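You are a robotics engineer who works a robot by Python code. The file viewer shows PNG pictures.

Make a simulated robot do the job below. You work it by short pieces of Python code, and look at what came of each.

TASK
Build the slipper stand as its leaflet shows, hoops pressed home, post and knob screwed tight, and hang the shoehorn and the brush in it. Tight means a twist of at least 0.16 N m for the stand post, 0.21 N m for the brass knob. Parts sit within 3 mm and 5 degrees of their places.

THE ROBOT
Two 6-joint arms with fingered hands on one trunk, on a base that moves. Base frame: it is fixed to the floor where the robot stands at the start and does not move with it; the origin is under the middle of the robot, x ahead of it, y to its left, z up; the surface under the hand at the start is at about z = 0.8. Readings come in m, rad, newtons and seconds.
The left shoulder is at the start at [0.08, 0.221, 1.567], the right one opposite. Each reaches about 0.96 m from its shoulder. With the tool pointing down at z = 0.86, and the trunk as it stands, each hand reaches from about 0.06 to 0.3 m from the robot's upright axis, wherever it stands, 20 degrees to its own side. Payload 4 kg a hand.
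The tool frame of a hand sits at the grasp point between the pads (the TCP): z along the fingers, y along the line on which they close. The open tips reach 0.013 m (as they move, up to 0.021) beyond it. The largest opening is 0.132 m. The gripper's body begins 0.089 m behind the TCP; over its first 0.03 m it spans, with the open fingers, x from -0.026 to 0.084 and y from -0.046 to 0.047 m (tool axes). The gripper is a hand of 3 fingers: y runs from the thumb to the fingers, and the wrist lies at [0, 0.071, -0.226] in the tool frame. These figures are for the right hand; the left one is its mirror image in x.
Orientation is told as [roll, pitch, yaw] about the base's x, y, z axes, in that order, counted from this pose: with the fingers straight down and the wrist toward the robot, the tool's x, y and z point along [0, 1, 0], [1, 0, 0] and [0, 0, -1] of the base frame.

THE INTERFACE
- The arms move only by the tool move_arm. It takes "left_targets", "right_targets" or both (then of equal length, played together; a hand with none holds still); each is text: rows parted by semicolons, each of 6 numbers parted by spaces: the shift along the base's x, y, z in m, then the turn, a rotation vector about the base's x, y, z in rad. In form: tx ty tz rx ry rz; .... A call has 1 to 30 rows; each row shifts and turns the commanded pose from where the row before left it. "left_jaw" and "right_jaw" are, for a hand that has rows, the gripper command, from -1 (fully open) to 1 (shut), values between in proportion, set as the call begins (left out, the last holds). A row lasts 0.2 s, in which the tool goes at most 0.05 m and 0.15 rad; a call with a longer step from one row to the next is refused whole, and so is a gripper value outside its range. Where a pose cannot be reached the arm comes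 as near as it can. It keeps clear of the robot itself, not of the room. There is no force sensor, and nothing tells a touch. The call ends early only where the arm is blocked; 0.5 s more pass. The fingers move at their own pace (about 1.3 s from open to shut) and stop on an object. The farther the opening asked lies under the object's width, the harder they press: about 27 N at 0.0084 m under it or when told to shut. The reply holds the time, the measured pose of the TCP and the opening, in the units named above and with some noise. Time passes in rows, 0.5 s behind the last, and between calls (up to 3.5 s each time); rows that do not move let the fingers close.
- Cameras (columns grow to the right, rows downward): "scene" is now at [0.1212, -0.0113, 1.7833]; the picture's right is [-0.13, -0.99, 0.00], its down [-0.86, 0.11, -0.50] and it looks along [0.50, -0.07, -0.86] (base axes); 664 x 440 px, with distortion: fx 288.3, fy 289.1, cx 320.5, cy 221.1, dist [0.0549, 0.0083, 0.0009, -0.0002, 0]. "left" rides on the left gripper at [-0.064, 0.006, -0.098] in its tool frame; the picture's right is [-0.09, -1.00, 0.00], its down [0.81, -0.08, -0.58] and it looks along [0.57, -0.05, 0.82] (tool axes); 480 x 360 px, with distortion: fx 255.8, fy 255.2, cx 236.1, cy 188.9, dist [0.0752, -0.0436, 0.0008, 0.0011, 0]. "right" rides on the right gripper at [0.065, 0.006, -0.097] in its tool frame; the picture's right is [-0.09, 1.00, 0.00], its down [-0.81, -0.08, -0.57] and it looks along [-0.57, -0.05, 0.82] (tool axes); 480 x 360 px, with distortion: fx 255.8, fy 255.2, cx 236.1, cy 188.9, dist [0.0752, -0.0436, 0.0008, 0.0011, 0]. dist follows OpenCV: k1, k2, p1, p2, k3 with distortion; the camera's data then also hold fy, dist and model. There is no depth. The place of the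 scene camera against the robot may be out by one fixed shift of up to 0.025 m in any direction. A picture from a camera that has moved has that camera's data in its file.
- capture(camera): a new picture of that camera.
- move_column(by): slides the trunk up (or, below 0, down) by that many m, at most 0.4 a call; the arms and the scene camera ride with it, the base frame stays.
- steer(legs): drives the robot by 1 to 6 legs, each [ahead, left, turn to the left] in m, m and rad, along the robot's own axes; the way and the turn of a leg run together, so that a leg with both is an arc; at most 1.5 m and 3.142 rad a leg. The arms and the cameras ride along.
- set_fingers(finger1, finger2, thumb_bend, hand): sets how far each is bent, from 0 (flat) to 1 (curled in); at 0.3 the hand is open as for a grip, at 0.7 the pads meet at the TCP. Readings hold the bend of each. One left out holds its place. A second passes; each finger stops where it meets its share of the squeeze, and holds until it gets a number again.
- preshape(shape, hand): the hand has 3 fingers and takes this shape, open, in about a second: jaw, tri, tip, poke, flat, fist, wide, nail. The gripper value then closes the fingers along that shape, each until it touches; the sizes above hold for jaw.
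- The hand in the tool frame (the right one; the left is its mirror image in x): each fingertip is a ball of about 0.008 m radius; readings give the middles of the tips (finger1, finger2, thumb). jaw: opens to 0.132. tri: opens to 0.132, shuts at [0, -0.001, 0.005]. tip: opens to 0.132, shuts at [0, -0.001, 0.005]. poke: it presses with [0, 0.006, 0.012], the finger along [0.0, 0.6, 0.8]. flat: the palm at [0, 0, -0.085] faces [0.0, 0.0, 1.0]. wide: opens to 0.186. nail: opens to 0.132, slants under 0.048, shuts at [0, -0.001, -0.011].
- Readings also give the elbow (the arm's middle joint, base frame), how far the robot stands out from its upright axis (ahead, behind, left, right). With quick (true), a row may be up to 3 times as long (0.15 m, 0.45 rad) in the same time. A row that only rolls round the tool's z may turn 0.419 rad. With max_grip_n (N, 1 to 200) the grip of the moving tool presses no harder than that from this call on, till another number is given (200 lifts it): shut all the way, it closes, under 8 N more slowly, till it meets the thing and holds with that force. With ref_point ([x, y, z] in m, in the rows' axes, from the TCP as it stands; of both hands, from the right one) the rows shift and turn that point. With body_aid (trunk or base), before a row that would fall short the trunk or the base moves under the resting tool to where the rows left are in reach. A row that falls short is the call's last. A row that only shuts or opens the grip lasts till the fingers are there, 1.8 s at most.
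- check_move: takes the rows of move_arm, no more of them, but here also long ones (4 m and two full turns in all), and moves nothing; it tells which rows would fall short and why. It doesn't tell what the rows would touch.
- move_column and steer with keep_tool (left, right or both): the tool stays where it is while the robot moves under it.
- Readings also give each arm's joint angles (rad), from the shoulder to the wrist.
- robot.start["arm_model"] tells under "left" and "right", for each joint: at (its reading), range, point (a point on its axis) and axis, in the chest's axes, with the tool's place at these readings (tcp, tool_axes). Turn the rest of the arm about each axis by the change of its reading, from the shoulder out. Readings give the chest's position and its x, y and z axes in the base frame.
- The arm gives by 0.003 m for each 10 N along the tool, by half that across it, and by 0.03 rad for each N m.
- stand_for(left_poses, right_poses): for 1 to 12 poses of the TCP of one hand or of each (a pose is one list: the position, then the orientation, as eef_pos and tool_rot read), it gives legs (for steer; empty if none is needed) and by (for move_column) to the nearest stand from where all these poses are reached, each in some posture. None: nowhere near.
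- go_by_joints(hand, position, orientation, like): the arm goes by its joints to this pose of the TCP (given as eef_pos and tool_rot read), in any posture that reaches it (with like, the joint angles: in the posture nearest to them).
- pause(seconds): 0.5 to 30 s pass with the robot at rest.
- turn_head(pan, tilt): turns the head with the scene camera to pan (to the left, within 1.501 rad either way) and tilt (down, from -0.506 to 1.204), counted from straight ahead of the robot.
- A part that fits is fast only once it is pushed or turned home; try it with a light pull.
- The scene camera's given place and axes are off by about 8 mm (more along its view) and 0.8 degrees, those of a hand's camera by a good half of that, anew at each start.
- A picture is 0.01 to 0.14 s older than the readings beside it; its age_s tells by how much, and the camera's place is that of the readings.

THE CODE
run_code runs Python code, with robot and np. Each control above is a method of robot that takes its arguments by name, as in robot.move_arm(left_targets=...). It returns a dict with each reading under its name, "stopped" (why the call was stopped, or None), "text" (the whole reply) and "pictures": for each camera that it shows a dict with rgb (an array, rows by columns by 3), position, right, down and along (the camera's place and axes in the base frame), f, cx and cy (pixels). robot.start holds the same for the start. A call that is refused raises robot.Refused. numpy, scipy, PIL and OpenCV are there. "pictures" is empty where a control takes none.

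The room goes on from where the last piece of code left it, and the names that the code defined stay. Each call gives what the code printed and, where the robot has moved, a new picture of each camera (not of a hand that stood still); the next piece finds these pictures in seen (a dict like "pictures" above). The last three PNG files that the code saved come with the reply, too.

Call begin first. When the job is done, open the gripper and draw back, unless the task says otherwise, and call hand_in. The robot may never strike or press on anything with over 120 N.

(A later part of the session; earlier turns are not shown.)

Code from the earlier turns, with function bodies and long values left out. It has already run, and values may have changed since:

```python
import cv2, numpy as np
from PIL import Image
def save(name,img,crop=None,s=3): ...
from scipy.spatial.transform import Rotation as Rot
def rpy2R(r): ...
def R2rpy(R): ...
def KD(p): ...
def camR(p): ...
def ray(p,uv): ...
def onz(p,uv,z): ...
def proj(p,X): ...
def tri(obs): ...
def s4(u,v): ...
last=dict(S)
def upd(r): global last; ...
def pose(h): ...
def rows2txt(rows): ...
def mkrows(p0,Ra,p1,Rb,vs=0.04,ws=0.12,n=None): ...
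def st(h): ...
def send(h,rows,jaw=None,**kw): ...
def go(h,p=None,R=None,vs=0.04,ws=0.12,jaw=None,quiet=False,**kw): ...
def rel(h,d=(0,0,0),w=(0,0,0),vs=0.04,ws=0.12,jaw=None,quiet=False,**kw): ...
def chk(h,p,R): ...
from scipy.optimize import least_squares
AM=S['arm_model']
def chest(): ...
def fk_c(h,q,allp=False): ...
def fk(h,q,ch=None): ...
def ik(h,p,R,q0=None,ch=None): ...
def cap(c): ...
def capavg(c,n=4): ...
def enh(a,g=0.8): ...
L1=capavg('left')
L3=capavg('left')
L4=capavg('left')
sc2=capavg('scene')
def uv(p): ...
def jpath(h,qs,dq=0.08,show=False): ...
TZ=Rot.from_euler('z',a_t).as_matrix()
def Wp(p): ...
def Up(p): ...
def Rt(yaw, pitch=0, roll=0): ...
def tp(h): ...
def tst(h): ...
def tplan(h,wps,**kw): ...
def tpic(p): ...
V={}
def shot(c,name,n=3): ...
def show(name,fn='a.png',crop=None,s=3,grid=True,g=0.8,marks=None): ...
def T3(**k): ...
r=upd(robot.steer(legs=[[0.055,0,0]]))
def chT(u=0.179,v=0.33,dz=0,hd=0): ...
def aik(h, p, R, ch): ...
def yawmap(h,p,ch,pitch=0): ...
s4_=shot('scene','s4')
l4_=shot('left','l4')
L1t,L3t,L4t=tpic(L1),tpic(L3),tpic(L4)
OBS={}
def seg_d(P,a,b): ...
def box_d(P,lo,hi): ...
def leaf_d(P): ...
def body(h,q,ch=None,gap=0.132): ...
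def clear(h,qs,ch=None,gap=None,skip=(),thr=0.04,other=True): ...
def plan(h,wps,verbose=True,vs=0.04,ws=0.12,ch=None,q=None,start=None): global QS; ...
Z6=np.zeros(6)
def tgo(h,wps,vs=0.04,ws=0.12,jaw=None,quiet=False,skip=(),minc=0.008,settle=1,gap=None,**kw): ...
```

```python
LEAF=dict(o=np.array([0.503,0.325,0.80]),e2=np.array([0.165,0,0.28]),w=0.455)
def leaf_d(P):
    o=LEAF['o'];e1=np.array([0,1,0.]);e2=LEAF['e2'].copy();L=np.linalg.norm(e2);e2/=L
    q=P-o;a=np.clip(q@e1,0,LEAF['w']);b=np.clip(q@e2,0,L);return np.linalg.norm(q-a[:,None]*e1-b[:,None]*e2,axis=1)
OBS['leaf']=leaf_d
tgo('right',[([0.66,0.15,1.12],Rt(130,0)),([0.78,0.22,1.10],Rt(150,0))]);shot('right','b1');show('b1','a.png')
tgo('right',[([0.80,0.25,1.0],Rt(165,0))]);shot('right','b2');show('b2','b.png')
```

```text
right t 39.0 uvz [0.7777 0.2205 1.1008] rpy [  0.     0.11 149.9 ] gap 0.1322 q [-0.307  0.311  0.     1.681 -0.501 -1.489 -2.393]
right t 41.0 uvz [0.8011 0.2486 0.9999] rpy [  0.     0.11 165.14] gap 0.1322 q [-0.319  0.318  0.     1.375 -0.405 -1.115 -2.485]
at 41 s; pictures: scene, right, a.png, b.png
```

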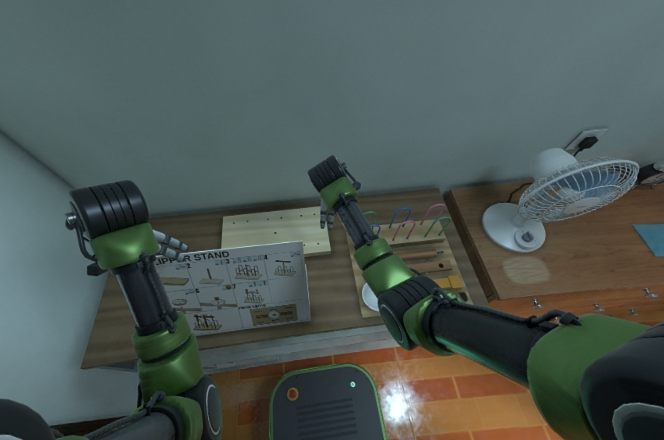

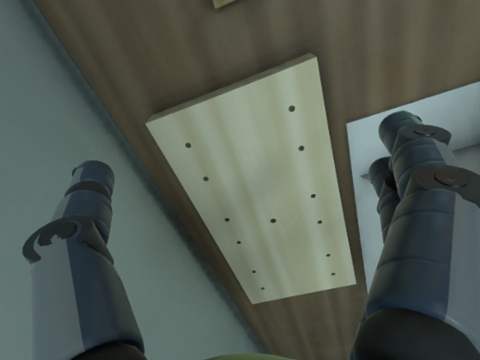

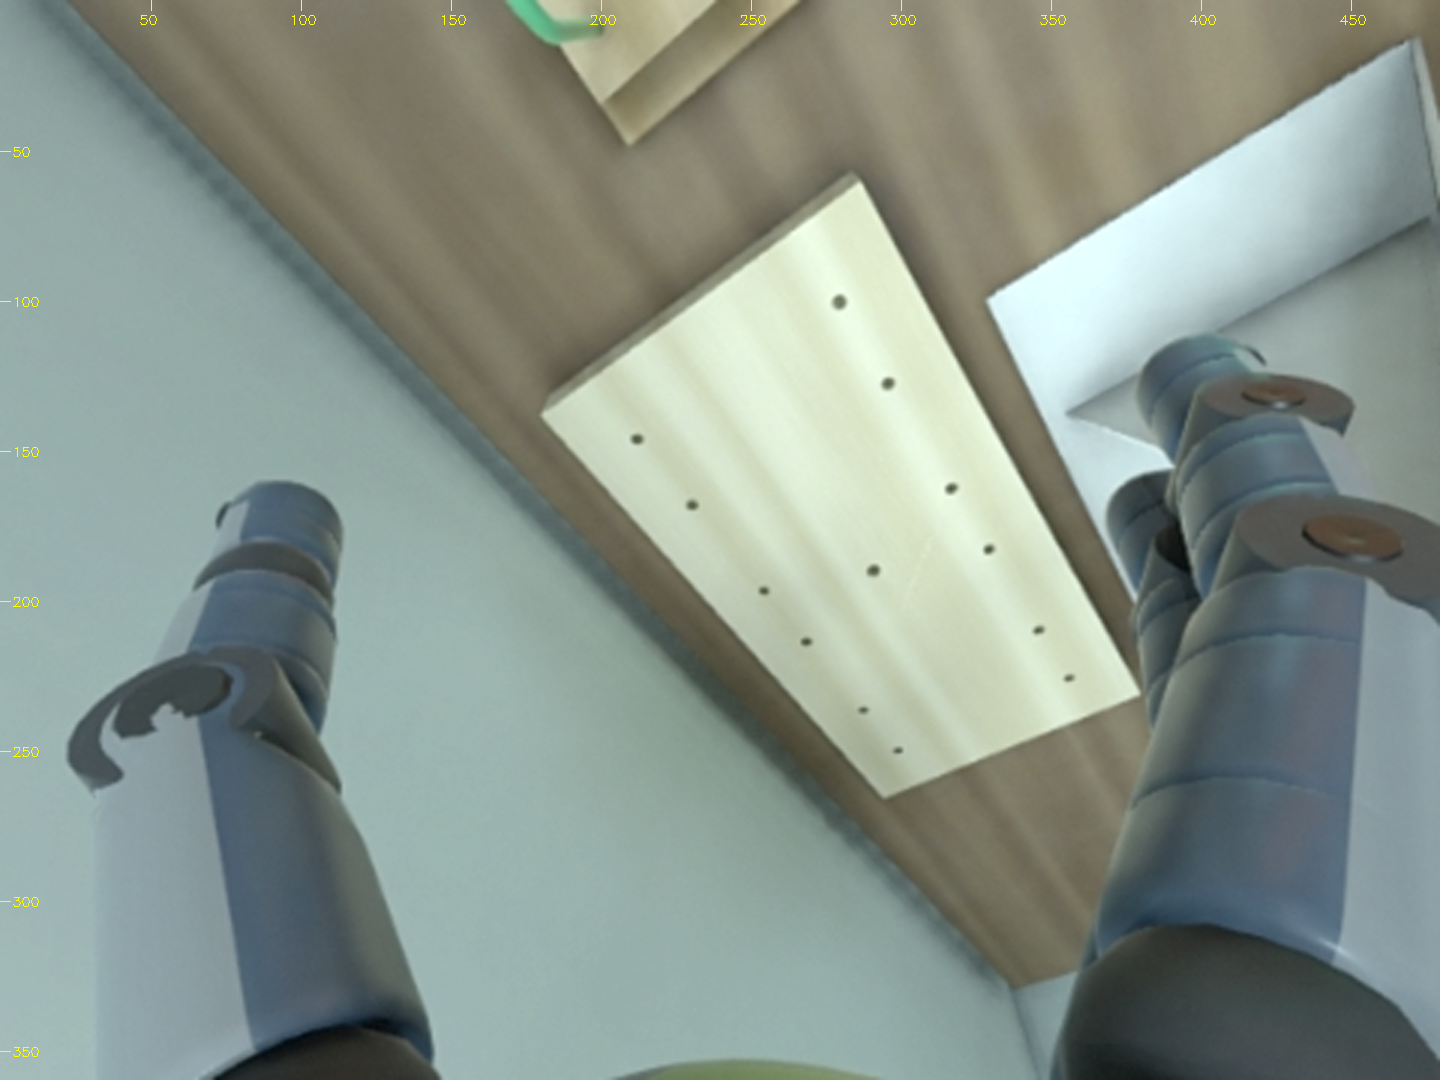

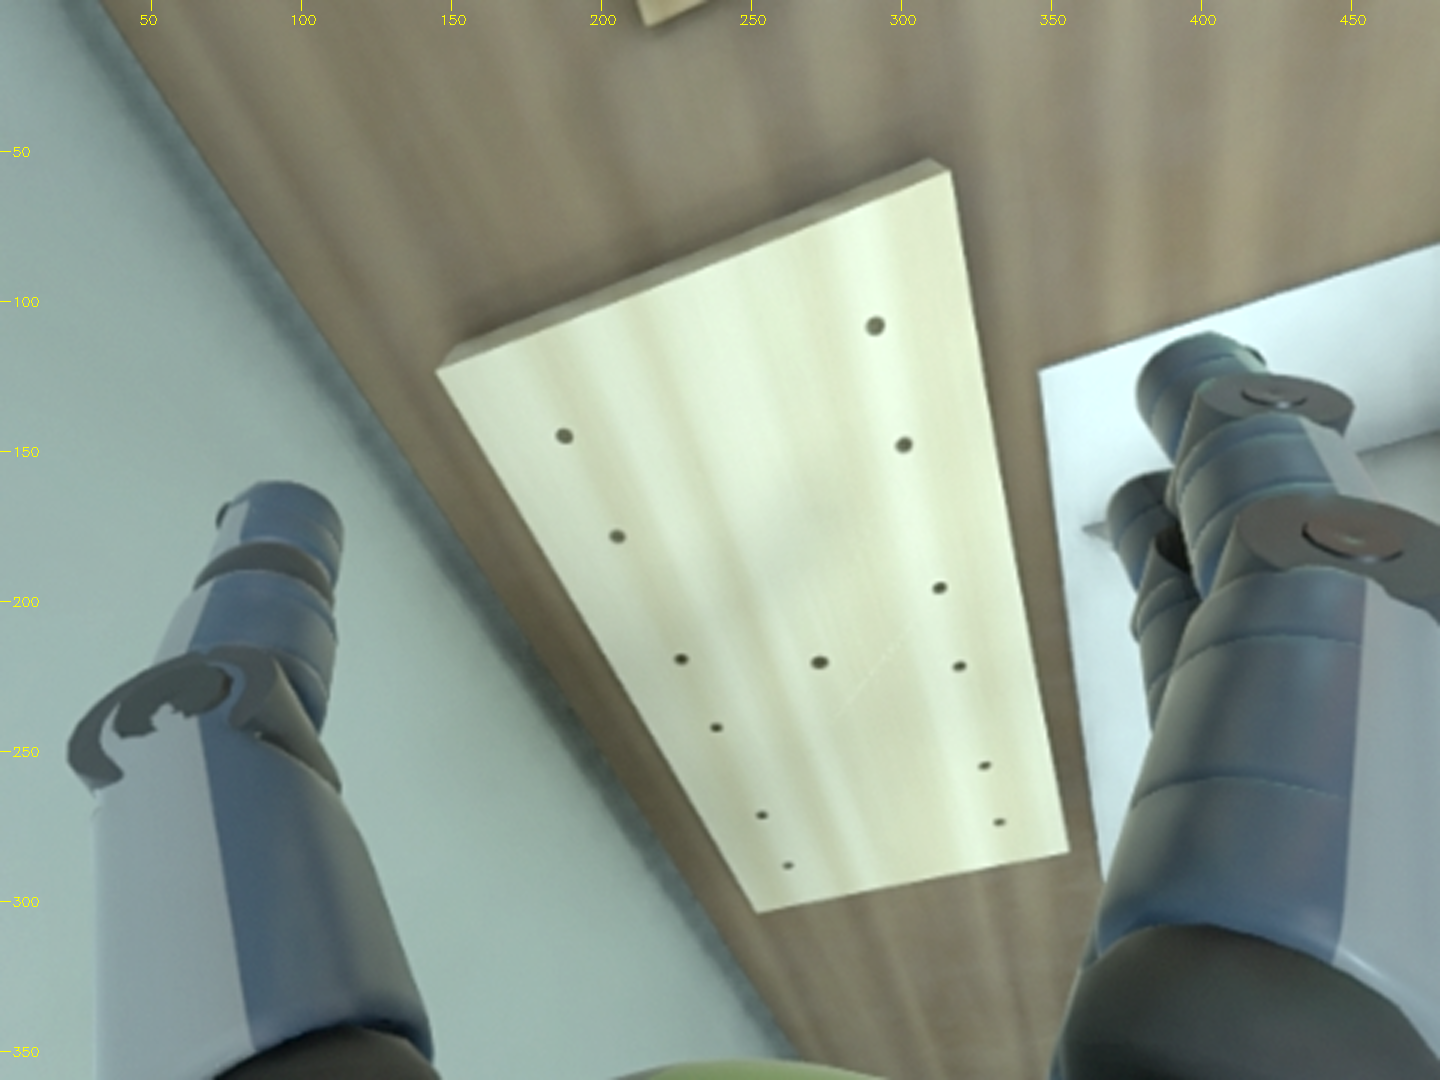

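```python
def blob(p,uv,rad=7,dbg=False):
    g=np.asarray(p['rgb'],float).mean(2);x,y=uv
    H,Wd=g.shape
    if not(rad+1<x<Wd-rad-2 and rad+1<y<H-rad-2): return None
    x0,y0=int(round(x)),int(round(y))
    w=cv2.GaussianBlur(g,(0,0),1.0)[y0-rad:y0+rad+1,x0-rad:x0+rad+1]
    j=np.unravel_index(w.argmin(),w.shape);x1,y1=x0-rad+j[1],y0-rad+j[0]
    dist=np.linalg.norm(onz(p,(x1,y1),0.82)-p['position'])
    r=int(np.ceil(0.004*256/dist))+3
    if not(r+2<x1<Wd-r-3 and r+2<y1<H-r-3): return None
    for it in range(2):
        w=g[y1-r-1:y1+r+2,x1-r-1:x1+r+2];yy,xx=np.mgrid[y1-r-1:y1+r+2,x1-r-1:x1+r+2]
        d=np.hypot(xx-x1,yy-y1);ring=(d>r-0.5)&(d<=r+1);bg=np.median(w[ring])
        if w[ring].std()>0.09*bg or w.min()>0.75*bg: return None
        wt=np.clip((bg-w)/(bg-w.min()),0,1);wt=np.clip((wt-0.2)/0.5,0,1)*(d<=r)
        c=np.array([(wt*xx).sum(),(wt*yy).sum()])/wt.sum()
        x1,y1=int(round(c[0])),int(round(c[1]))
        if not(r+2<x1<Wd-r-3 and r+2<y1<H-r-3): return None
    return c
HN=['F0','F1','F2','F3','F4','F5','B0','B1','B2','B3','B4','B5','C']
a1=[(839,302),(888,383),(951,488),(989,549),(1039,630),(1069,678),(637,439),(692,505),(764,590),(806,641),(863,710),(898,750),(873,570)]
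a2=[(875,325),(904,444),(939,588),(959,666),(984,765),(999,822),(564,436),(617,536),(681,659),(716,727),(762,815),(788,865),(820,662)]
HOLE={}
for n,p1,p2 in zip(HN,a1,a2):
    c1=blob(V['b1'],np.array(p1)/3);c2=blob(V['b2'],np.array(p2)/3)
    X,res=tri([(V['b1'],c1),(V['b2'],c2)]);HOLE[n]=X;print(n,X,res)
def detect(p,rad=7):
    out={}
    for n,X in HOLE.items():
        if (X-p['position'])@p['along']<0.03: continue
        c=blob(p,proj(p,X)[0],rad)
        if c is not None: out[n]=c
    return out
cands=[([0.82,0.30,0.92],Rt(175,0)),([0.83,0.36,0.95],Rt(180,0,-10)),([0.80,0.25,0.97],Rt(180,-20,0)),([0.84,0.25,0.97],Rt(150,-15,20)),([0.84,0.33,1.0],Rt(120,0,0)),([0.83,0.38,1.10],Rt(100,15,0)),([0.80,0.3,1.05],Rt(160,0,-20))]
for p,R in cands:
    q,e,m=aik('right',p,R,chest());print(p,q,round(e,4),round(m,2),clear('right',[q]))
```

```text
F0 [0.7535 0.2921 0.8196] [array([-0.1, -0.4]), array([-0. ,  0.5])]
F1 [0.7534 0.3426 0.8185] [array([ 0. , -0.4]), array([-0.1,  0.4])]
F2 [0.7535 0.4168 0.8198] [array([ 0.1, -0.3]), array([-0.2,  0.3])]
F3 [0.7534 0.4672 0.8194] [array([ 0.1, -0.3]), array([-0.2,  0.3])]
F4 [0.7535 0.5408 0.8205] [array([ 0.1, -0.2]), array([-0.2,  0.2])]
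F5 [0.7534 0.591  0.8201] [array([ 0.1, -0.1]), array([-0.1,  0.1])]
B0 [0.8828 0.2974 0.8045] [array([ 0.1, -0.1]), array([-0.2,  0.1])]
B1 [0.8807 0.347  0.81  ] [array([ 0.1, -0.1]), array([-0.2,  0.1])]
B2 [0.8786 0.4195 0.816 ] [array([ 0.1, -0.1]), array([-0.2,  0.1])]
B3 [0.8784 0.4689 0.8173] [array([ 0.1, -0.1]), array([-0.2,  0.1])]
B4 [0.8782 0.5434 0.8184] [array([ 0.2, -0.2]), array([-0.3,  0.2])]
B5 [0.877  0.5905 0.8203] [array([ 0., -0.]), array([-0.1,  0. ])]
C [0.8158 0.4433 0.8179] [array([ 0.1, -0.2]), array([-0.2,  0.2])]
[0.82, 0.3, 0.92] [-0.3745  0.4609  0.      0.9165 -0.4218 -0.7816 -2.4641] 0.0 0.54 {}
[0.83, 0.36, 0.95] [-0.5181  0.6438  0.      0.6868 -0.6141 -0.8563 -2.3845] 0.0 0.62 {}
[0.8, 0.25, 0.97] [-0.3327  0.1144  0.      1.4465 -0.526  -0.6069 -2.5218] 0.0 0.48 {}
[0.84, 0.25, 0.97] [-0.1984  0.2607  0.      1.2913 -0.2874 -0.7374 -2.1706] 0.0 0.83 {}
[0.84, 0.33, 1.0] [-0.4698  0.7508  0.      0.6546 -0.7063 -1.4139 -1.5018] 0.0 0.59 {}
[0.83, 0.38, 1.1] [-0.4966  1.1331  0.      0.2118 -0.5447 -1.7349 -1.3151] 0.0209 0.18 {}
[0.8, 0.3, 1.05] [-0.542   0.4991  0.      1.1745 -0.8166 -1.3656 -2.324 ] 0.0 0.64 {}
at 41 s; pictures: none, as the robot has not moved
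```

```python
cands=[([0.82,0.30,0.92],Rt(175,0)),([0.82,0.36,0.95],Rt(180,0,-10)),([0.80,0.25,0.99],Rt(180,-20,0)),([0.83,0.25,0.99],Rt(150,-15,20)),([0.83,0.33,1.02],Rt(120,0,0)),([0.80,0.3,1.08],Rt(95,10,0)),([0.80,0.3,1.06],Rt(160,0,-20))]
CV={'right':['b1','b2'],'left':[]}
for i,(p,R) in enumerate(cands):
    try:
        tgo('right',[(p,R)],settle=2)
    except RuntimeError as e:
        print(i,e);continue
    s=shot('right','cr%d'%i);CV['right'].append('cr%d'%i);print(len(detect(s)))
show('cr0','a.png');show('cr5','b.png')
```

```text
right t 42.6 uvz [0.821  0.3009 0.92  ] rpy [  0.11  -0.06 175.11] gap 0.1322 q [-0.38   0.457  0.     0.927 -0.426 -0.787 -2.459]
13
right t 43.8 uvz [0.8194 0.3606 0.9478] rpy [  9.85  -0.06 179.87] gap 0.1322 q [-0.531  0.59   0.     0.785 -0.602 -0.899 -2.398]
11
near {'leaf': (np.float64(0.039), 'wrist', 1)}
right t 45.4 uvz [0.8022 0.2487 0.9928] rpy [  0.11  19.88 179.87] gap 0.1322 q [-0.333  0.106  0.     1.529 -0.485 -0.67  -2.574]
13
right t 47.3 uvz [0.829  0.2509 0.9886] rpy [-24.69   3.32 151.91] gap 0.1322 q [-0.209  0.213  0.     1.415 -0.278 -0.81  -2.185]
10
right t 49.3 uvz [0.8289 0.3309 1.021 ] rpy [  0.17  -0.11 120.05] gap 0.1322 q [-0.483  0.667  0.     0.873 -0.7   -1.524 -1.58 ]
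11
right t 51.3 uvz [0.7998 0.2996 1.0791] rpy [ 9.68 -0.74 94.95] gap 0.1322 q [-0.424  0.744  0.     0.904 -0.646 -1.97  -1.45 ]
10
right t 53.9 uvz [0.799  0.2991 1.0607] rpy [ 19.02   6.82 161.02] gap 0.1322 q [-0.546  0.487  0.     1.227 -0.819 -1.395 -2.347]
12
at 54 s; pictures: scene, right, a.png, b.png
```

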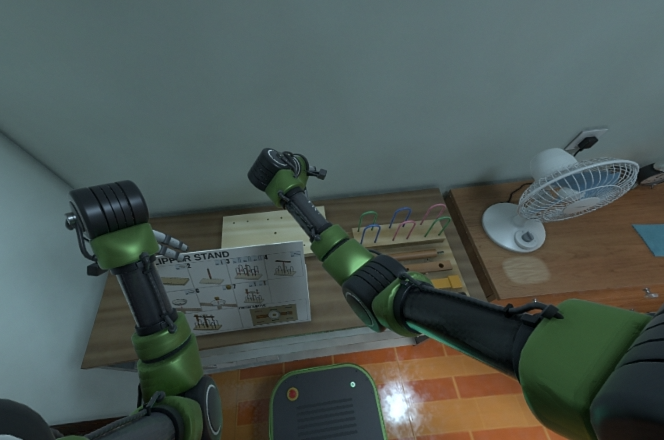

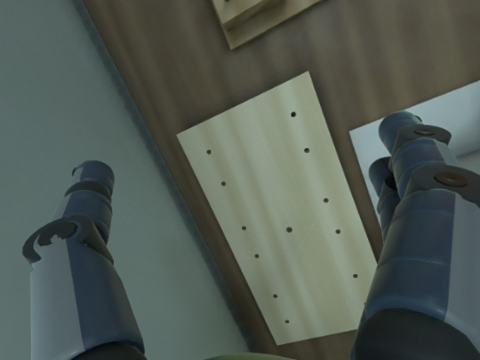

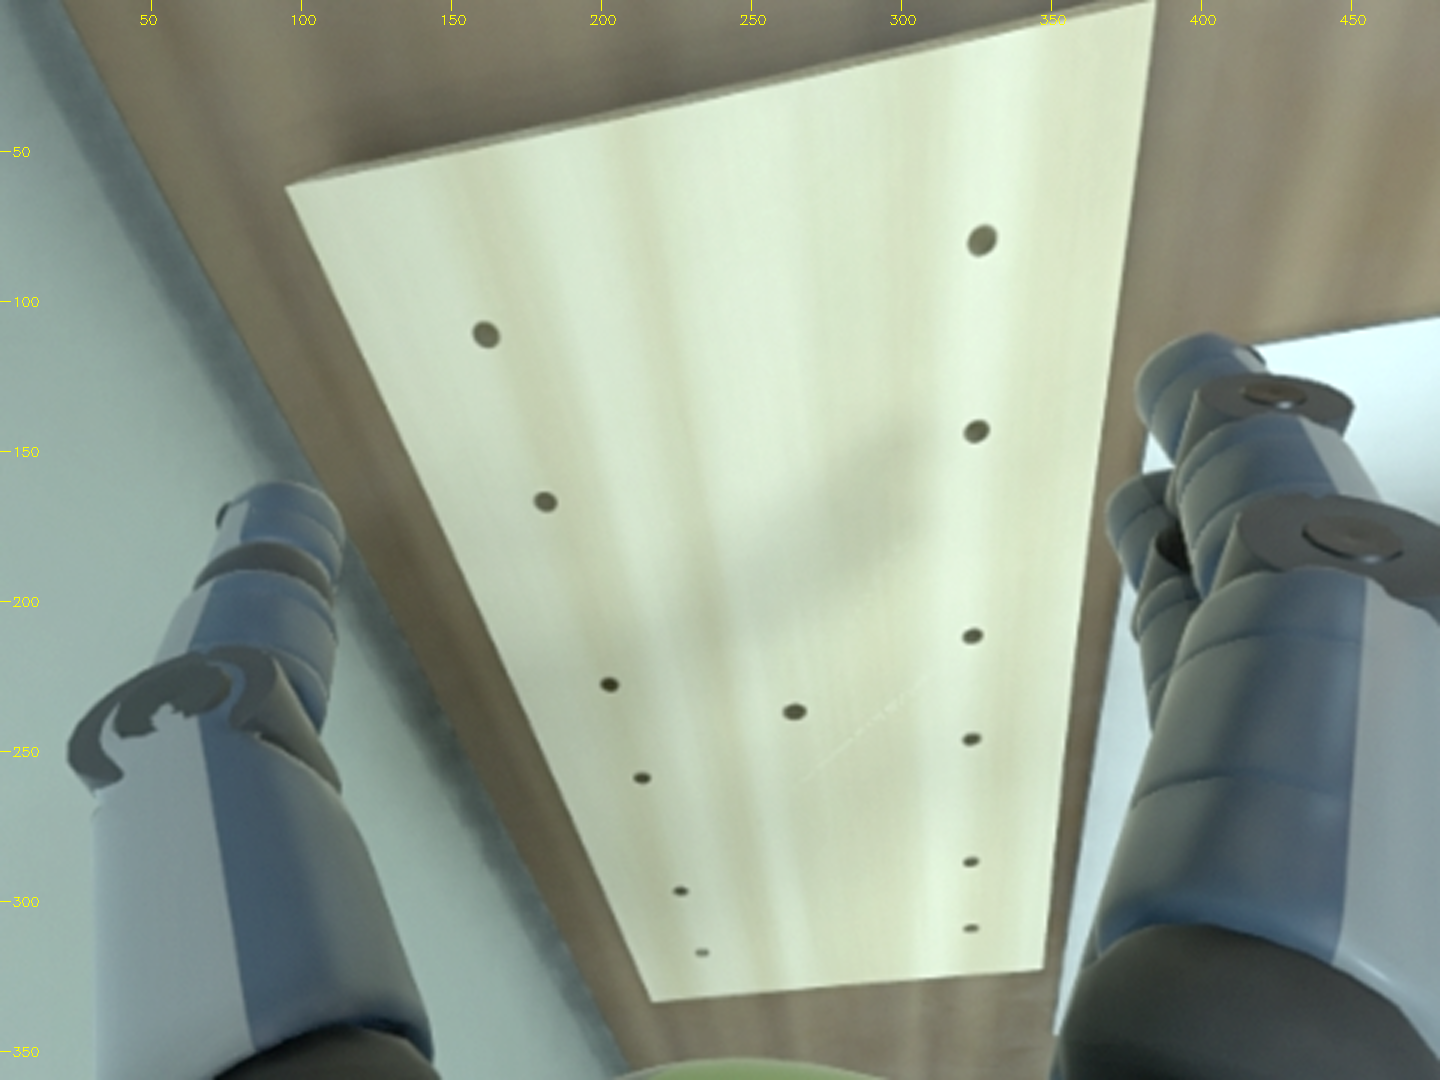

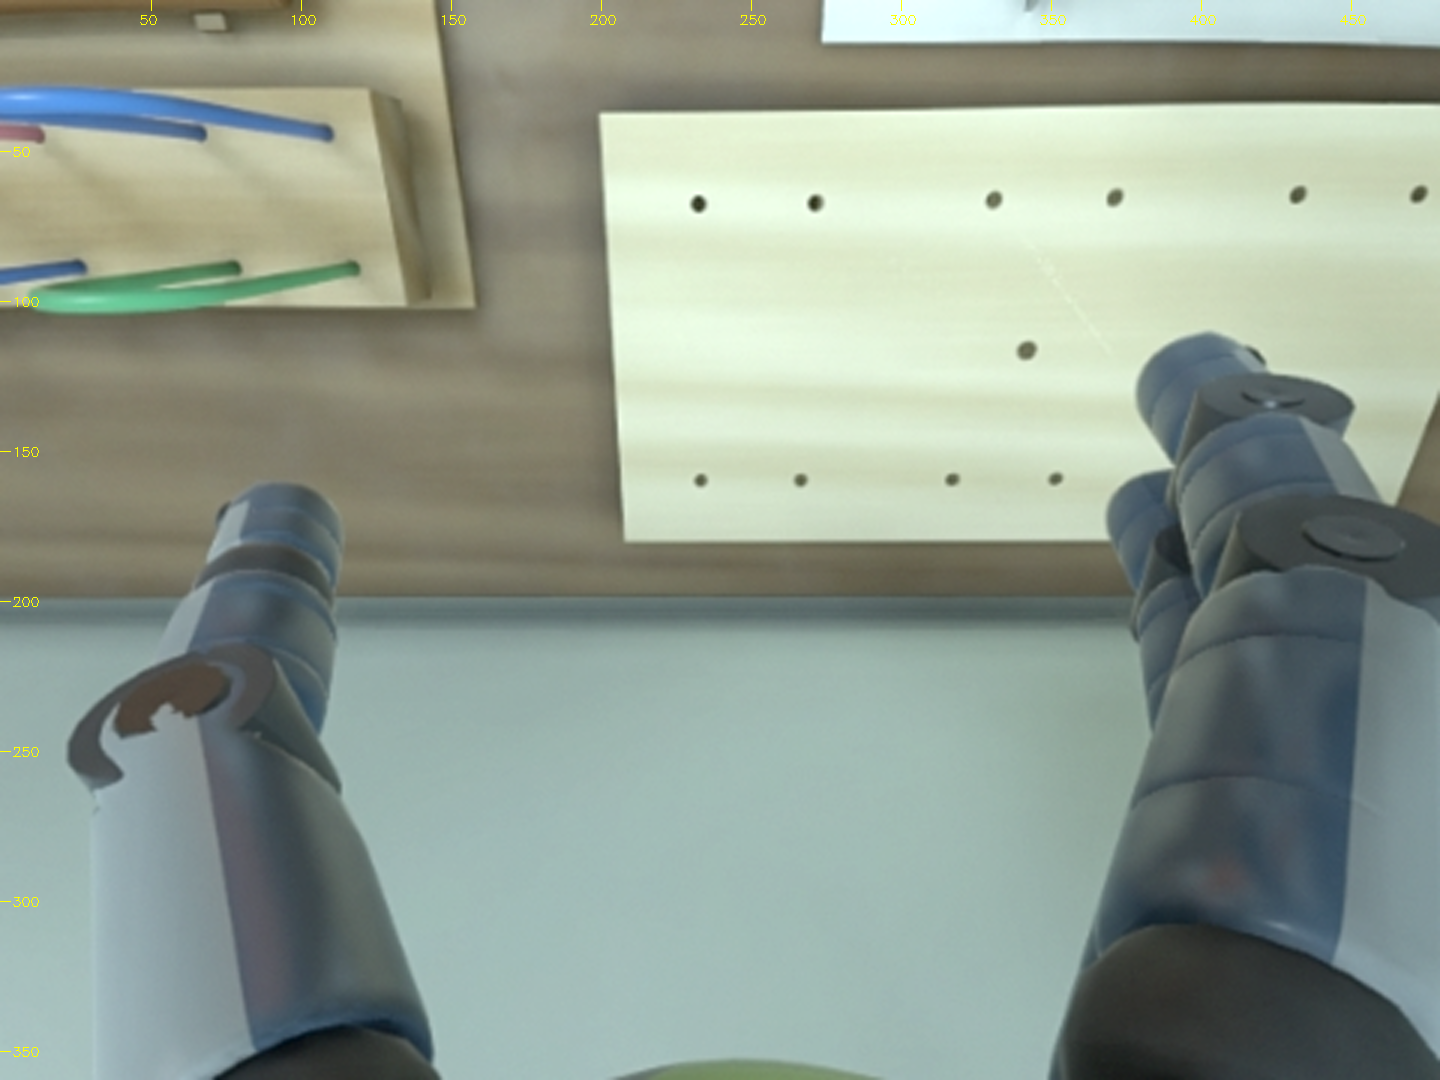

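```python
def board_pts(b,dims):
    x,y,z,th=b;ru,pv,sp=dims;out={}
    c,s=np.cos(th),np.sin(th)
    for r,su in(('F',-1),('B',1)):
        for i in range(6):
            a,bb=su*ru,(i//2-1)*pv+(i%2-0.5)*sp
            out[r+str(i)]=np.array([x+c*a-s*bb,y+s*a+c*bb,z])
    out['C']=np.array([x,y,z]);return out
def corr(p,d):
    q=dict(p);Rc=camR(p);q['position']=p['position']+Rc@d[:3];Rn=Rc@Rot.from_rotvec(d[3:6]).as_matrix()
    q['right'],q['down'],q['along']=Rn.T;return q
DET={n:detect(V[n]) for n in CV['right']}
def res(x):
    P_=board_pts(x[6:10],x[10:13]);r=[]
    for n in CV['right']:
        q=corr(V[n],x[:6]);ks=list(DET[n])
        r.append((proj(q,[P_[k] for k in ks])-np.array([DET[n][k] for k in ks])).ravel())
    return np.concatenate(r)
x0=np.r_[np.zeros(6),0.816,0.442,0.82,0,0.062,0.124,0.05]
s=least_squares(res,x0,loss='soft_l1',x_scale=0.01);print(s.x,np.sqrt(np.mean(s.fun**2)))
J=s.jac;print('sd',np.sqrt(np.diag(np.linalg.inv(J.T@J)))*0.3*1000)
i=0
for n in CV['right']:
    k=len(DET[n]);r=s.fun[i:i+2*k].reshape(-1,2);i+=2*k;print(n,r.mean(0),r.std(0))
# camera in tool frame per view
for n in CV['right']:
    p,R=V[n]['tp'];print(R.T@(V[n]['position']-p),Rot.from_matrix(R.T@camR(V[n])).as_rotvec())
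```

```text
[-0.0018  0.0034 -0.0085 -0.0075 -0.0009  0.0017  0.8178  0.4414  0.8315 -0.0021  0.0618  0.1251  0.0501] 0.9506832298064256
sd [0.2488 0.278  0.3247 0.6022 0.6819 0.9283 0.1623 0.2107 0.26   0.9453 0.0943 0.1727 0.1167]
b1 [0.0886 0.0508] [0.1698 0.1237]
b2 [-0.1877  0.8421] [0.1344 0.3328]
cr0 [ 0.0507 -0.4073] [0.3232 0.2907]
cr1 [ 0.3613 -0.8291] [0.2696 0.2532]
cr2 [0.4054 0.3487] [0.179  0.4097]
cr3 [-1.4909  0.4114] [2.6384 2.3267]
cr4 [-0.0077  0.3555] [0.2276 0.13  ]
cr5 [ 0.103  -0.5944] [0.2828 0.1671]
cr6 [-0.3298  0.3689] [0.1463 0.1728]
[ 0.0637  0.0065 -0.0964] [-0.4611 -0.5091  1.6055]
[ 0.0644  0.0062 -0.0965] [-0.4648 -0.5072  1.6071]
[ 0.0626  0.0057 -0.0972] [-0.4648 -0.5096  1.6079]
[ 0.0649  0.0048 -0.0998] [-0.4636 -0.5081  1.6064]
[ 0.0655  0.0058 -0.0983] [-0.4619 -0.5088  1.6061]
[ 0.0643  0.0076 -0.0983] [-0.4619 -0.509   1.607 ]
[ 0.0653  0.0057 -0.0972] [-0.4597 -0.5086  1.6064]
[ 0.0654  0.0059 -0.099 ] [-0.4635 -0.5107  1.6063]
[ 0.0648  0.0058 -0.0965] [-0.4624 -0.5072  1.6057]
at 54 s; pictures: none, as the robot has not moved
```

```python
P_=board_pts(s.x[6:10],s.x[10:13]);HOLE=dict(P_);HE={'right':s.x[:6].copy(),'left':np.zeros(6),'scene':np.zeros(6)}
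def clean(p,d,th=2.5): return {k:c for k,c in d.items() if np.linalg.norm(proj(p,HOLE[k])[0]-c)<th}
DET={n:clean(corr(V[n],HE['right']),detect(corr(V[n],HE['right']),4)) for n in CV['right']}
print({n:len(d) for n,d in DET.items()})
mp=np.mean([V[n]['tp'][1].T@(V[n]['position']-V[n]['tp'][0]) for n in CV['right']],0)
mR=Rot.from_matrix([V[n]['tp'][1].T@camR(V[n]) for n in CV['right']]).mean().as_matrix()
def fromtcp(p):
    q=dict(p);t,R=p['tp'];q['position']=t+R@mp;q['right'],q['down'],q['along']=(R@mR).T;return q
for mode in('cam','tcp'):
    VV={n:(V[n] if mode=='cam' else fromtcp(V[n])) for n in CV['right']}
    def res(x):
        P_=board_pts(x[6:10],x[10:13]);r=[]
        for n in CV['right']:
            q=corr(VV[n],x[:6]);ks=list(DET[n])
            r.append((proj(q,[P_[k] for k in ks])-np.array([DET[n][k] for k in ks])).ravel())
        return np.concatenate(r)
    s2=least_squares(res,x0,x_scale=0.01);print(mode,s2.x,np.sqrt(np.mean(s2.fun**2)))
# free PnP per view
for n in CV['right']:
    ks=list(DET[n]);q=corr(V[n],HE['right'])
    f=lambda d:(proj(corr(q,d),[HOLE[k] for k in ks])-np.array([DET[n][k] for k in ks])).ravel()
    s3=least_squares(f,np.zeros(6),x_scale=0.01);print(n,camR(q)@s3.x[:3]*1000,camR(q)@s3.x[3:]*1000,np.sqrt(np.mean(s3.fun**2)))
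```

```text
{'b1': 13, 'b2': 13, 'cr0': 13, 'cr1': 12, 'cr2': 13, 'cr3': 9, 'cr4': 11, 'cr5': 10, 'cr6': 12}
cam [-0.0018  0.0035 -0.009  -0.0071 -0.0006  0.0016  0.8176  0.4418  0.8312 -0.0018  0.062   0.1254  0.0502] 0.4954723315828072
tcp [-0.0033  0.0068 -0.0113  0.0005  0.0038 -0.0045  0.8174  0.4437  0.8292  0.0051  0.063   0.127   0.0508] 0.3363836487603607
b1 [ 2.5118 -0.0357  1.6567] [-1.2727  6.1023  1.5459] 0.10555297362165227
b2 [1.2124 2.1695 2.5329] [-5.6676  2.519  -0.1549] 0.0898864961301011
cr0 [0.153  0.7635 1.6853] [-7.117   0.7588  0.578 ] 0.12213899251659388
cr1 [-0.8178  1.3161  0.944 ] [-8.404  -1.2273 -0.4933] 0.1439049584365692
cr2 [-0.6562  2.3101  0.6191] [-4.6623 -0.0223 -0.7901] 0.09883026420503468
cr3 [ 2.8634 -0.3078  2.154 ] [-5.2911  7.1677  3.1123] 0.10937701359486784
cr4 [1.7125 0.2428 1.322 ] [-1.4165  4.8509  0.0698] 0.10220048919633849
cr5 [4.345  0.4979 1.7919] [-2.257  13.3524  2.1256] 0.08254835071048072
cr6 [0.8475 2.2816 1.5712] [-5.7268  1.1444 -0.9396] 0.10899170192180581
at 54 s; pictures: none, as the robot has not moved
```

```python
tgo('right',[([0.72,0.10,1.13],Rt(140,0,-10))],settle=2);shot('right','t5')
cands=[([0.76,0.70,1.17],Rt(-130,0)),([0.82,0.66,1.10],Rt(-160,0)),([0.83,0.63,1.0],Rt(-165,5)),([0.83,0.58,0.95],Rt(-170,5,10)),([0.83,0.55,1.03],Rt(-120,0,0)),([0.82,0.55,1.10],Rt(-100,5,0)),([0.82,0.66,1.08],Rt(-160,-10,-20)),([0.82,0.58,1.10],Rt(-160,0,20))]
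for i,(p,R) in enumerate(cands):
    try:
        tgo('left',[(p,R)],settle=2)
    except RuntimeError as e:
        print(i,e);continue
    s=shot('left','cl%d'%i);CV['left'].append('cl%d'%i);print(len(detect(s,9)))
show('cl0','a.png',s=2);show(CV['left'][2],'b.png',s=2,marks=proj(V[CV['left'][2]],list(HOLE.values())))
```

```text
right t 55.8 uvz [0.7182 0.1016 1.1294] rpy [  7.91   6.36 140.68] gap 0.1322 q [-0.18   0.159  0.     1.95  -0.67  -1.587 -2.508]
left t 57.5 uvz [0.7604 0.7007 1.1705] rpy [   0.4    -0.06 -129.93] gap 0.1319 q [ 0.208  0.353  0.     1.847 -0.401 -1.606 -2.616]
7
left t 59.4 uvz [0.8199 0.6601 1.0996] rpy [  -0.11    0.11 -159.84] gap 0.1319 q [ 0.162  0.368  0.     1.597 -0.127 -1.272 -2.965]
13
left t 61.3 uvz [0.8309 0.628  0.9994] rpy [  -1.43   -5.04 -165.18] gap 0.1319 q [ 0.108  0.403  0.     1.264 -0.117 -1.063 -2.981]
13
left t 62.5 uvz [0.8292 0.5805 0.9517] rpy [ -10.83   -2.92 -170.34] gap 0.1319 q [-0.049  0.398  0.     1.112 -0.346 -0.916 -2.875]
12
left t 65.0 uvz [0.8306 0.551  1.0301] rpy [   0.      0.   -119.68] gap 0.1319 q [-0.119  0.445  0.     1.271 -0.641 -1.429 -1.974]
9
left t 66.3 uvz [0.8185 0.5494 1.0977] rpy [  -4.7    -0.97 -100.37] gap 0.1319 q [-0.129  0.555  0.     1.297 -0.709 -1.812 -1.845]
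12
6 not reachable err 0.0104 margin 0.00
left t 68.8 uvz [0.8205 0.5791 1.1029] rpy [ -19.08    6.59 -160.99] gap 0.1319 q [-0.148  0.353  0.     1.559 -0.616 -1.283 -2.787]
13
at 69 s; pictures: scene, right, left, a.png, b.png
```

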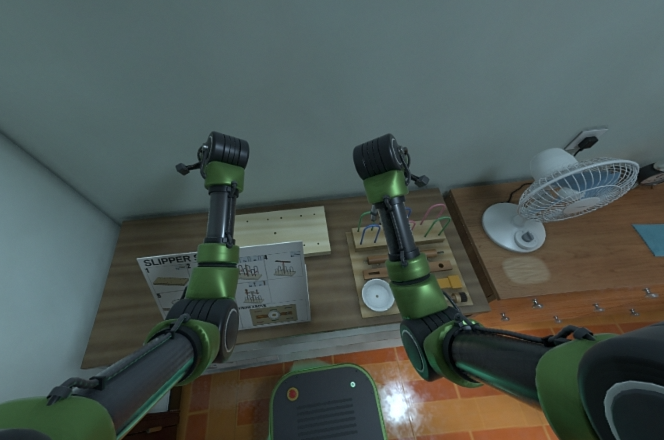

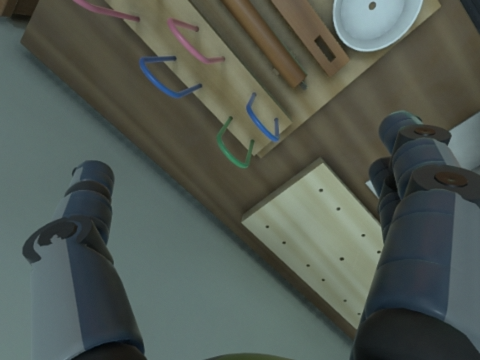

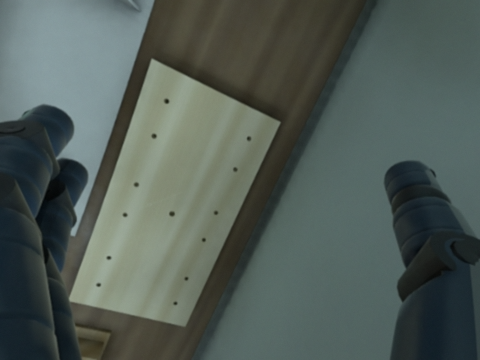

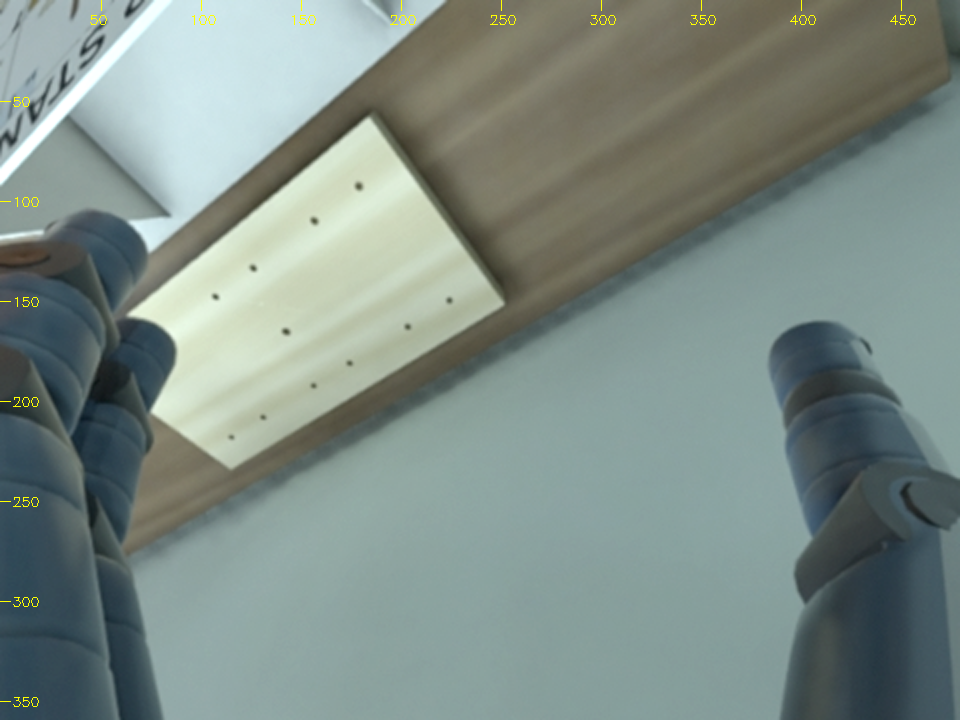

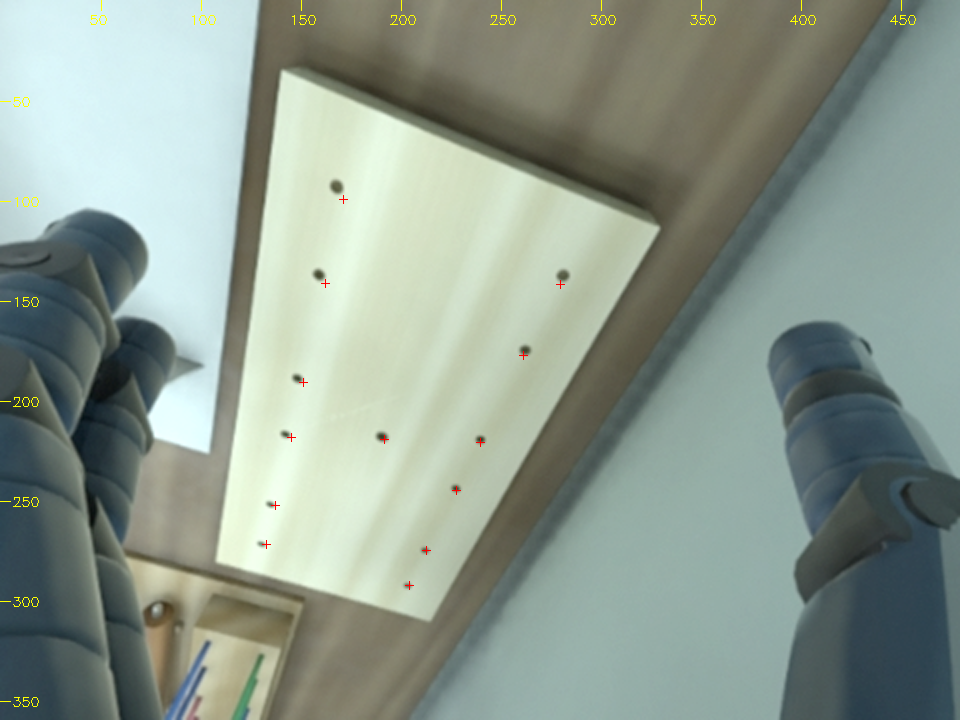

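```python
MP={};MR={}
for h in('left','right'):
    MP[h]=np.mean([V[n]['tp'][1].T@(V[n]['position']-V[n]['tp'][0]) for n in CV[h]],0)
    MR[h]=Rot.from_matrix([V[n]['tp'][1].T@camR(V[n]) for n in CV[h]]).mean().as_matrix()
    print(h,MP[h],np.std([V[n]['tp'][1].T@(V[n]['position']-V[n]['tp'][0]) for n in CV[h]],0))
def mix(p,w):
    h=p['cam'];q=dict(p);t,R=p['tp'];pos=t+R@MP[h];Rr=R@MR[h]
    q['position']=w*pos+(1-w)*p['position'];Rc=camR(p)
    Rn=Rc@Rot.from_rotvec(w*Rot.from_matrix(Rc.T@Rr).as_rotvec()).as_matrix()
    q['right'],q['down'],q['along']=Rn.T;return q
for it in range(2):
    for n in CV['left']:
        q=corr(V[n],HE['left']);DET[n]=detect(q,9) if it==0 else clean(q,detect(q,4))
    f=lambda d:np.concatenate([(proj(corr(V[n],d),[HOLE[k] for k in DET[n]])-np.array(list(DET[n].values()))).ravel() for n in CV['left']])
    s3=least_squares(f,np.zeros(6),x_scale=0.01,loss='cauchy');HE['left']=s3.x;print(s3.x,np.sqrt(np.mean(s3.fun**2)))
ALL=CV['right']+CV['left']
def BA(w,sp=0.0008,sr=0.002):
    VV={n:mix(V[n],w) for n in ALL}
    def res(x):
        P_=board_pts(x[12:16],x[16:19]);r=[]
        for i,n in enumerate(ALL):
            he=x[:6] if V[n]['cam']=='right' else x[6:12];d=x[19+6*i:25+6*i]
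            q=corr(VV[n],he+d);ks=list(DET[n])
            r.append((proj(q,[P_[k] for k in ks])-np.array([DET[n][k] for k in ks])).ravel()/0.15)
            r.append(d/np.r_[[sp]*3,[sr]*3])
        return np.concatenate(r)
    x0=np.r_[HE['right'],HE['left'],0.8176,0.4418,0.83,0,0.062,0.125,0.05,np.zeros(6*len(ALL))]
    s=least_squares(res,x0,x_scale=0.003,max_nfev=15)
    d=s.x[19:].reshape(-1,6)
    print(w,'cost',s.cost,'\n',s.x[:6],s.x[6:12],'\n',s.x[12:19],'\n sd per view',d.std(0)*1000)
    print(' sd',np.sqrt(np.diag(np.linalg.inv(s.jac.T@s.jac)))[:19]*1000)
    return s
BAs={w:BA(w) for w in(0,0.5,1)}
```

```text
left [-0.0639  0.007  -0.0988] [0.0009 0.0007 0.0012]
right [ 0.0646  0.006  -0.0977] [0.0009 0.0007 0.0011]
[-0.0014  0.0015  0.0096 -0.0073  0.0065  0.0032] 0.47026265270078366
[-0.0012  0.0015  0.0096 -0.0072  0.0059  0.0032] 0.4632267623364437
0 cost 41.67823462718073 
 [-0.0012  0.0065 -0.0093  0.001  -0.003   0.0025] [ 0.0001  0.0028  0.0099 -0.005   0.0019  0.0051] 
 [ 0.8177  0.4412  0.8318 -0.0045  0.0619  0.1248  0.0499] 
 sd per view [0.4347 0.522  0.5071 0.7894 0.8877 0.7688]
 sd [0.7346 0.7517 1.2925 0.876  1.5687 2.0968 0.8204 0.8681 1.3141 1.0295 1.5339 2.238  0.5372 0.5293 1.2206 2.3977 0.1434 0.2861 0.1186]
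0.5 cost 34.58601677816463 
 [-0.0014  0.0065 -0.0091  0.001  -0.0026  0.002 ] [ 0.0002  0.0027  0.0101 -0.005   0.0021  0.0044] 
 [ 0.8179  0.4413  0.8316 -0.0038  0.0619  0.1248  0.0499] 
 sd per view [0.283  0.3753 0.2912 0.5586 0.82   0.7816]
 sd [0.7347 0.7516 1.2939 0.8761 1.5689 2.0972 0.8209 0.8684 1.3154 1.0295 1.534  2.2384 0.5376 0.5297 1.2208 2.3982 0.1434 0.2862 0.1186]
1 cost 44.7542329137433 
 [-0.0017  0.0066 -0.0089  0.0011 -0.0022  0.0014] [ 0.0002  0.0026  0.0104 -0.0049  0.0023  0.0037] 
 [ 0.818   0.4413  0.8315 -0.0031  0.0619  0.1248  0.0499] 
 sd per view [0.3568 0.428  0.7409 0.7879 0.8969 1.1787]
 sd [0.7347 0.7514 1.2952 0.8763 1.5692 2.0976 0.8213 0.8686 1.3166 1.0295 1.5341 2.2389 0.5379 0.53   1.2211 2.3986 0.1434 0.2862 0.1186]
at 69 s; pictures: none, as the robot has not moved
```

```python
x=BAs[0.5].x;HE['right']=x[:6].copy();HE['left']=x[6:12].copy();DIMS=np.array([0.062,0.125,0.05]);BRD=x[12:16].copy();HOLE=board_pts(BRD,DIMS)
RAW=dict(V)
def fix(p):
    if p['cam']=='scene': return corr(p,HE['scene'])
    h=p['cam'];q=mix(p,0.5);R=camR(q)@MR[h].T;t=q['position']-R@MP[h];q=corr(q,HE[h]);q['tool']=(t,R);return q
for n in RAW: V[n]=fix(RAW[n])
def shot(c,name,n=3):
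    p=tpic(capavg(c,n));p['cam']=c
    if c!='scene': p['tp']=tp(c);p['tips']=np.array(last[c+'_fingertips'])
    RAW[name]=p;V[name]=fix(p);return V[name]
def tipsW(h,p=None):
    t,R=p['tool'] if p else tp(h);return t+np.array(last[h+'_fingertips'])@R.T
A_=show('t5',None,s=2,marks=proj(V['t5'],tipsW('right',V['t5'])));B_=show('cl7',None,s=2,marks=proj(V['cl7'],tipsW('left',V['cl7'])))
Image.fromarray(np.hstack([A_,B_])).save('a.png')
for n,k in dict(
 barhole=dict(t1=(865,518),t2=(557,597),t3=(1106,551)),
 brushhole=dict(t1=(595,538),t3=(770,577)),
 dishhole=dict(t1=(1162,306),t2=(877,354)),
 knobtop=dict(t1=(959,312),t2=(622,365),t3=(1268,292)),
 tray_nr=dict(t1=(395,214),t3=(539,186)),
 tray_nl=dict(t1=(1351,117),t2=(1075,129)),
 tab_nr=dict(t1=(259,165),t3=(372,128)),
 studtip=dict(t1=(552,639),t3=(703,695)),
 pinkR=dict(t1=(819,757),t2=(529,869),t3=(1035,838)),
 leafbase=dict(b1=(987,299),b2=(1039,371),cr5=(823,42)),
 trayfl=dict(b1=(629,146),b2=(646,26),cr5=(475,308)),
 boardbotcorner=dict(b1=(855,171),b2=(931,158)),
 ).items():
    print(n,*T3(**k))
print('wall',onz(V['cr5'],(200,199),0.81),onz(V['cr5'],(200,207),0.81))
show('t4','b.png');show('t5','c.png')
```

```text
barhole [0.6234 0.0039 0.8276] [array([-0.1,  0.2]), array([ 0. , -0.4]), array([0.2, 0.1])]
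brushhole [ 0.622  -0.1106  0.8298] [array([ 0. , -0.1]), array([-0. ,  0.1])]
dishhole [0.5511 0.1224 0.8111] [array([0. , 0.3]), array([-0. , -0.3])]
knobtop [0.5441 0.0391 0.8348] [array([0.6, 0.1]), array([-0.4, -0.7]), array([-0.6,  0.6])]
tray_nr [ 0.4899 -0.1742  0.8091] [array([-0.1, -0.1]), array([0. , 0.2])]
tray_nl [0.4914 0.1833 0.8079] [array([-0.1,  0.3]), array([ 0.1, -0.4])]
tab_nr [ 0.4681 -0.2255  0.8028] [array([-0.1, -0.1]), array([0.1, 0.2])]
studtip [ 0.6731 -0.1399  0.8184] [array([ 0., -0.]), array([-0.,  0.])]
pinkR [ 0.7296 -0.021   0.8421] [array([ 0.1, -0. ]), array([-0. , -0.3]), array([0. , 0.4])]
leafbase [0.6946 0.3455 0.7981] [array([-0.2,  0. ]), array([-0.2,  0.2]), array([ 0. , -0.6])]
trayfl [0.8001 0.1828 0.805 ] [array([-0.4, -0.1]), array([0.2, 0.5]), array([-0. , -0.2])]
boardbotcorner [0.7202 0.254  0.7934] [array([-0.3, -0.5]), array([0.2, 0.8])]
wall [0.9571 0.2332 0.81  ] [0.9728 0.2321 0.81  ]
at 69 s; pictures: a.png, b.png, c.png
```

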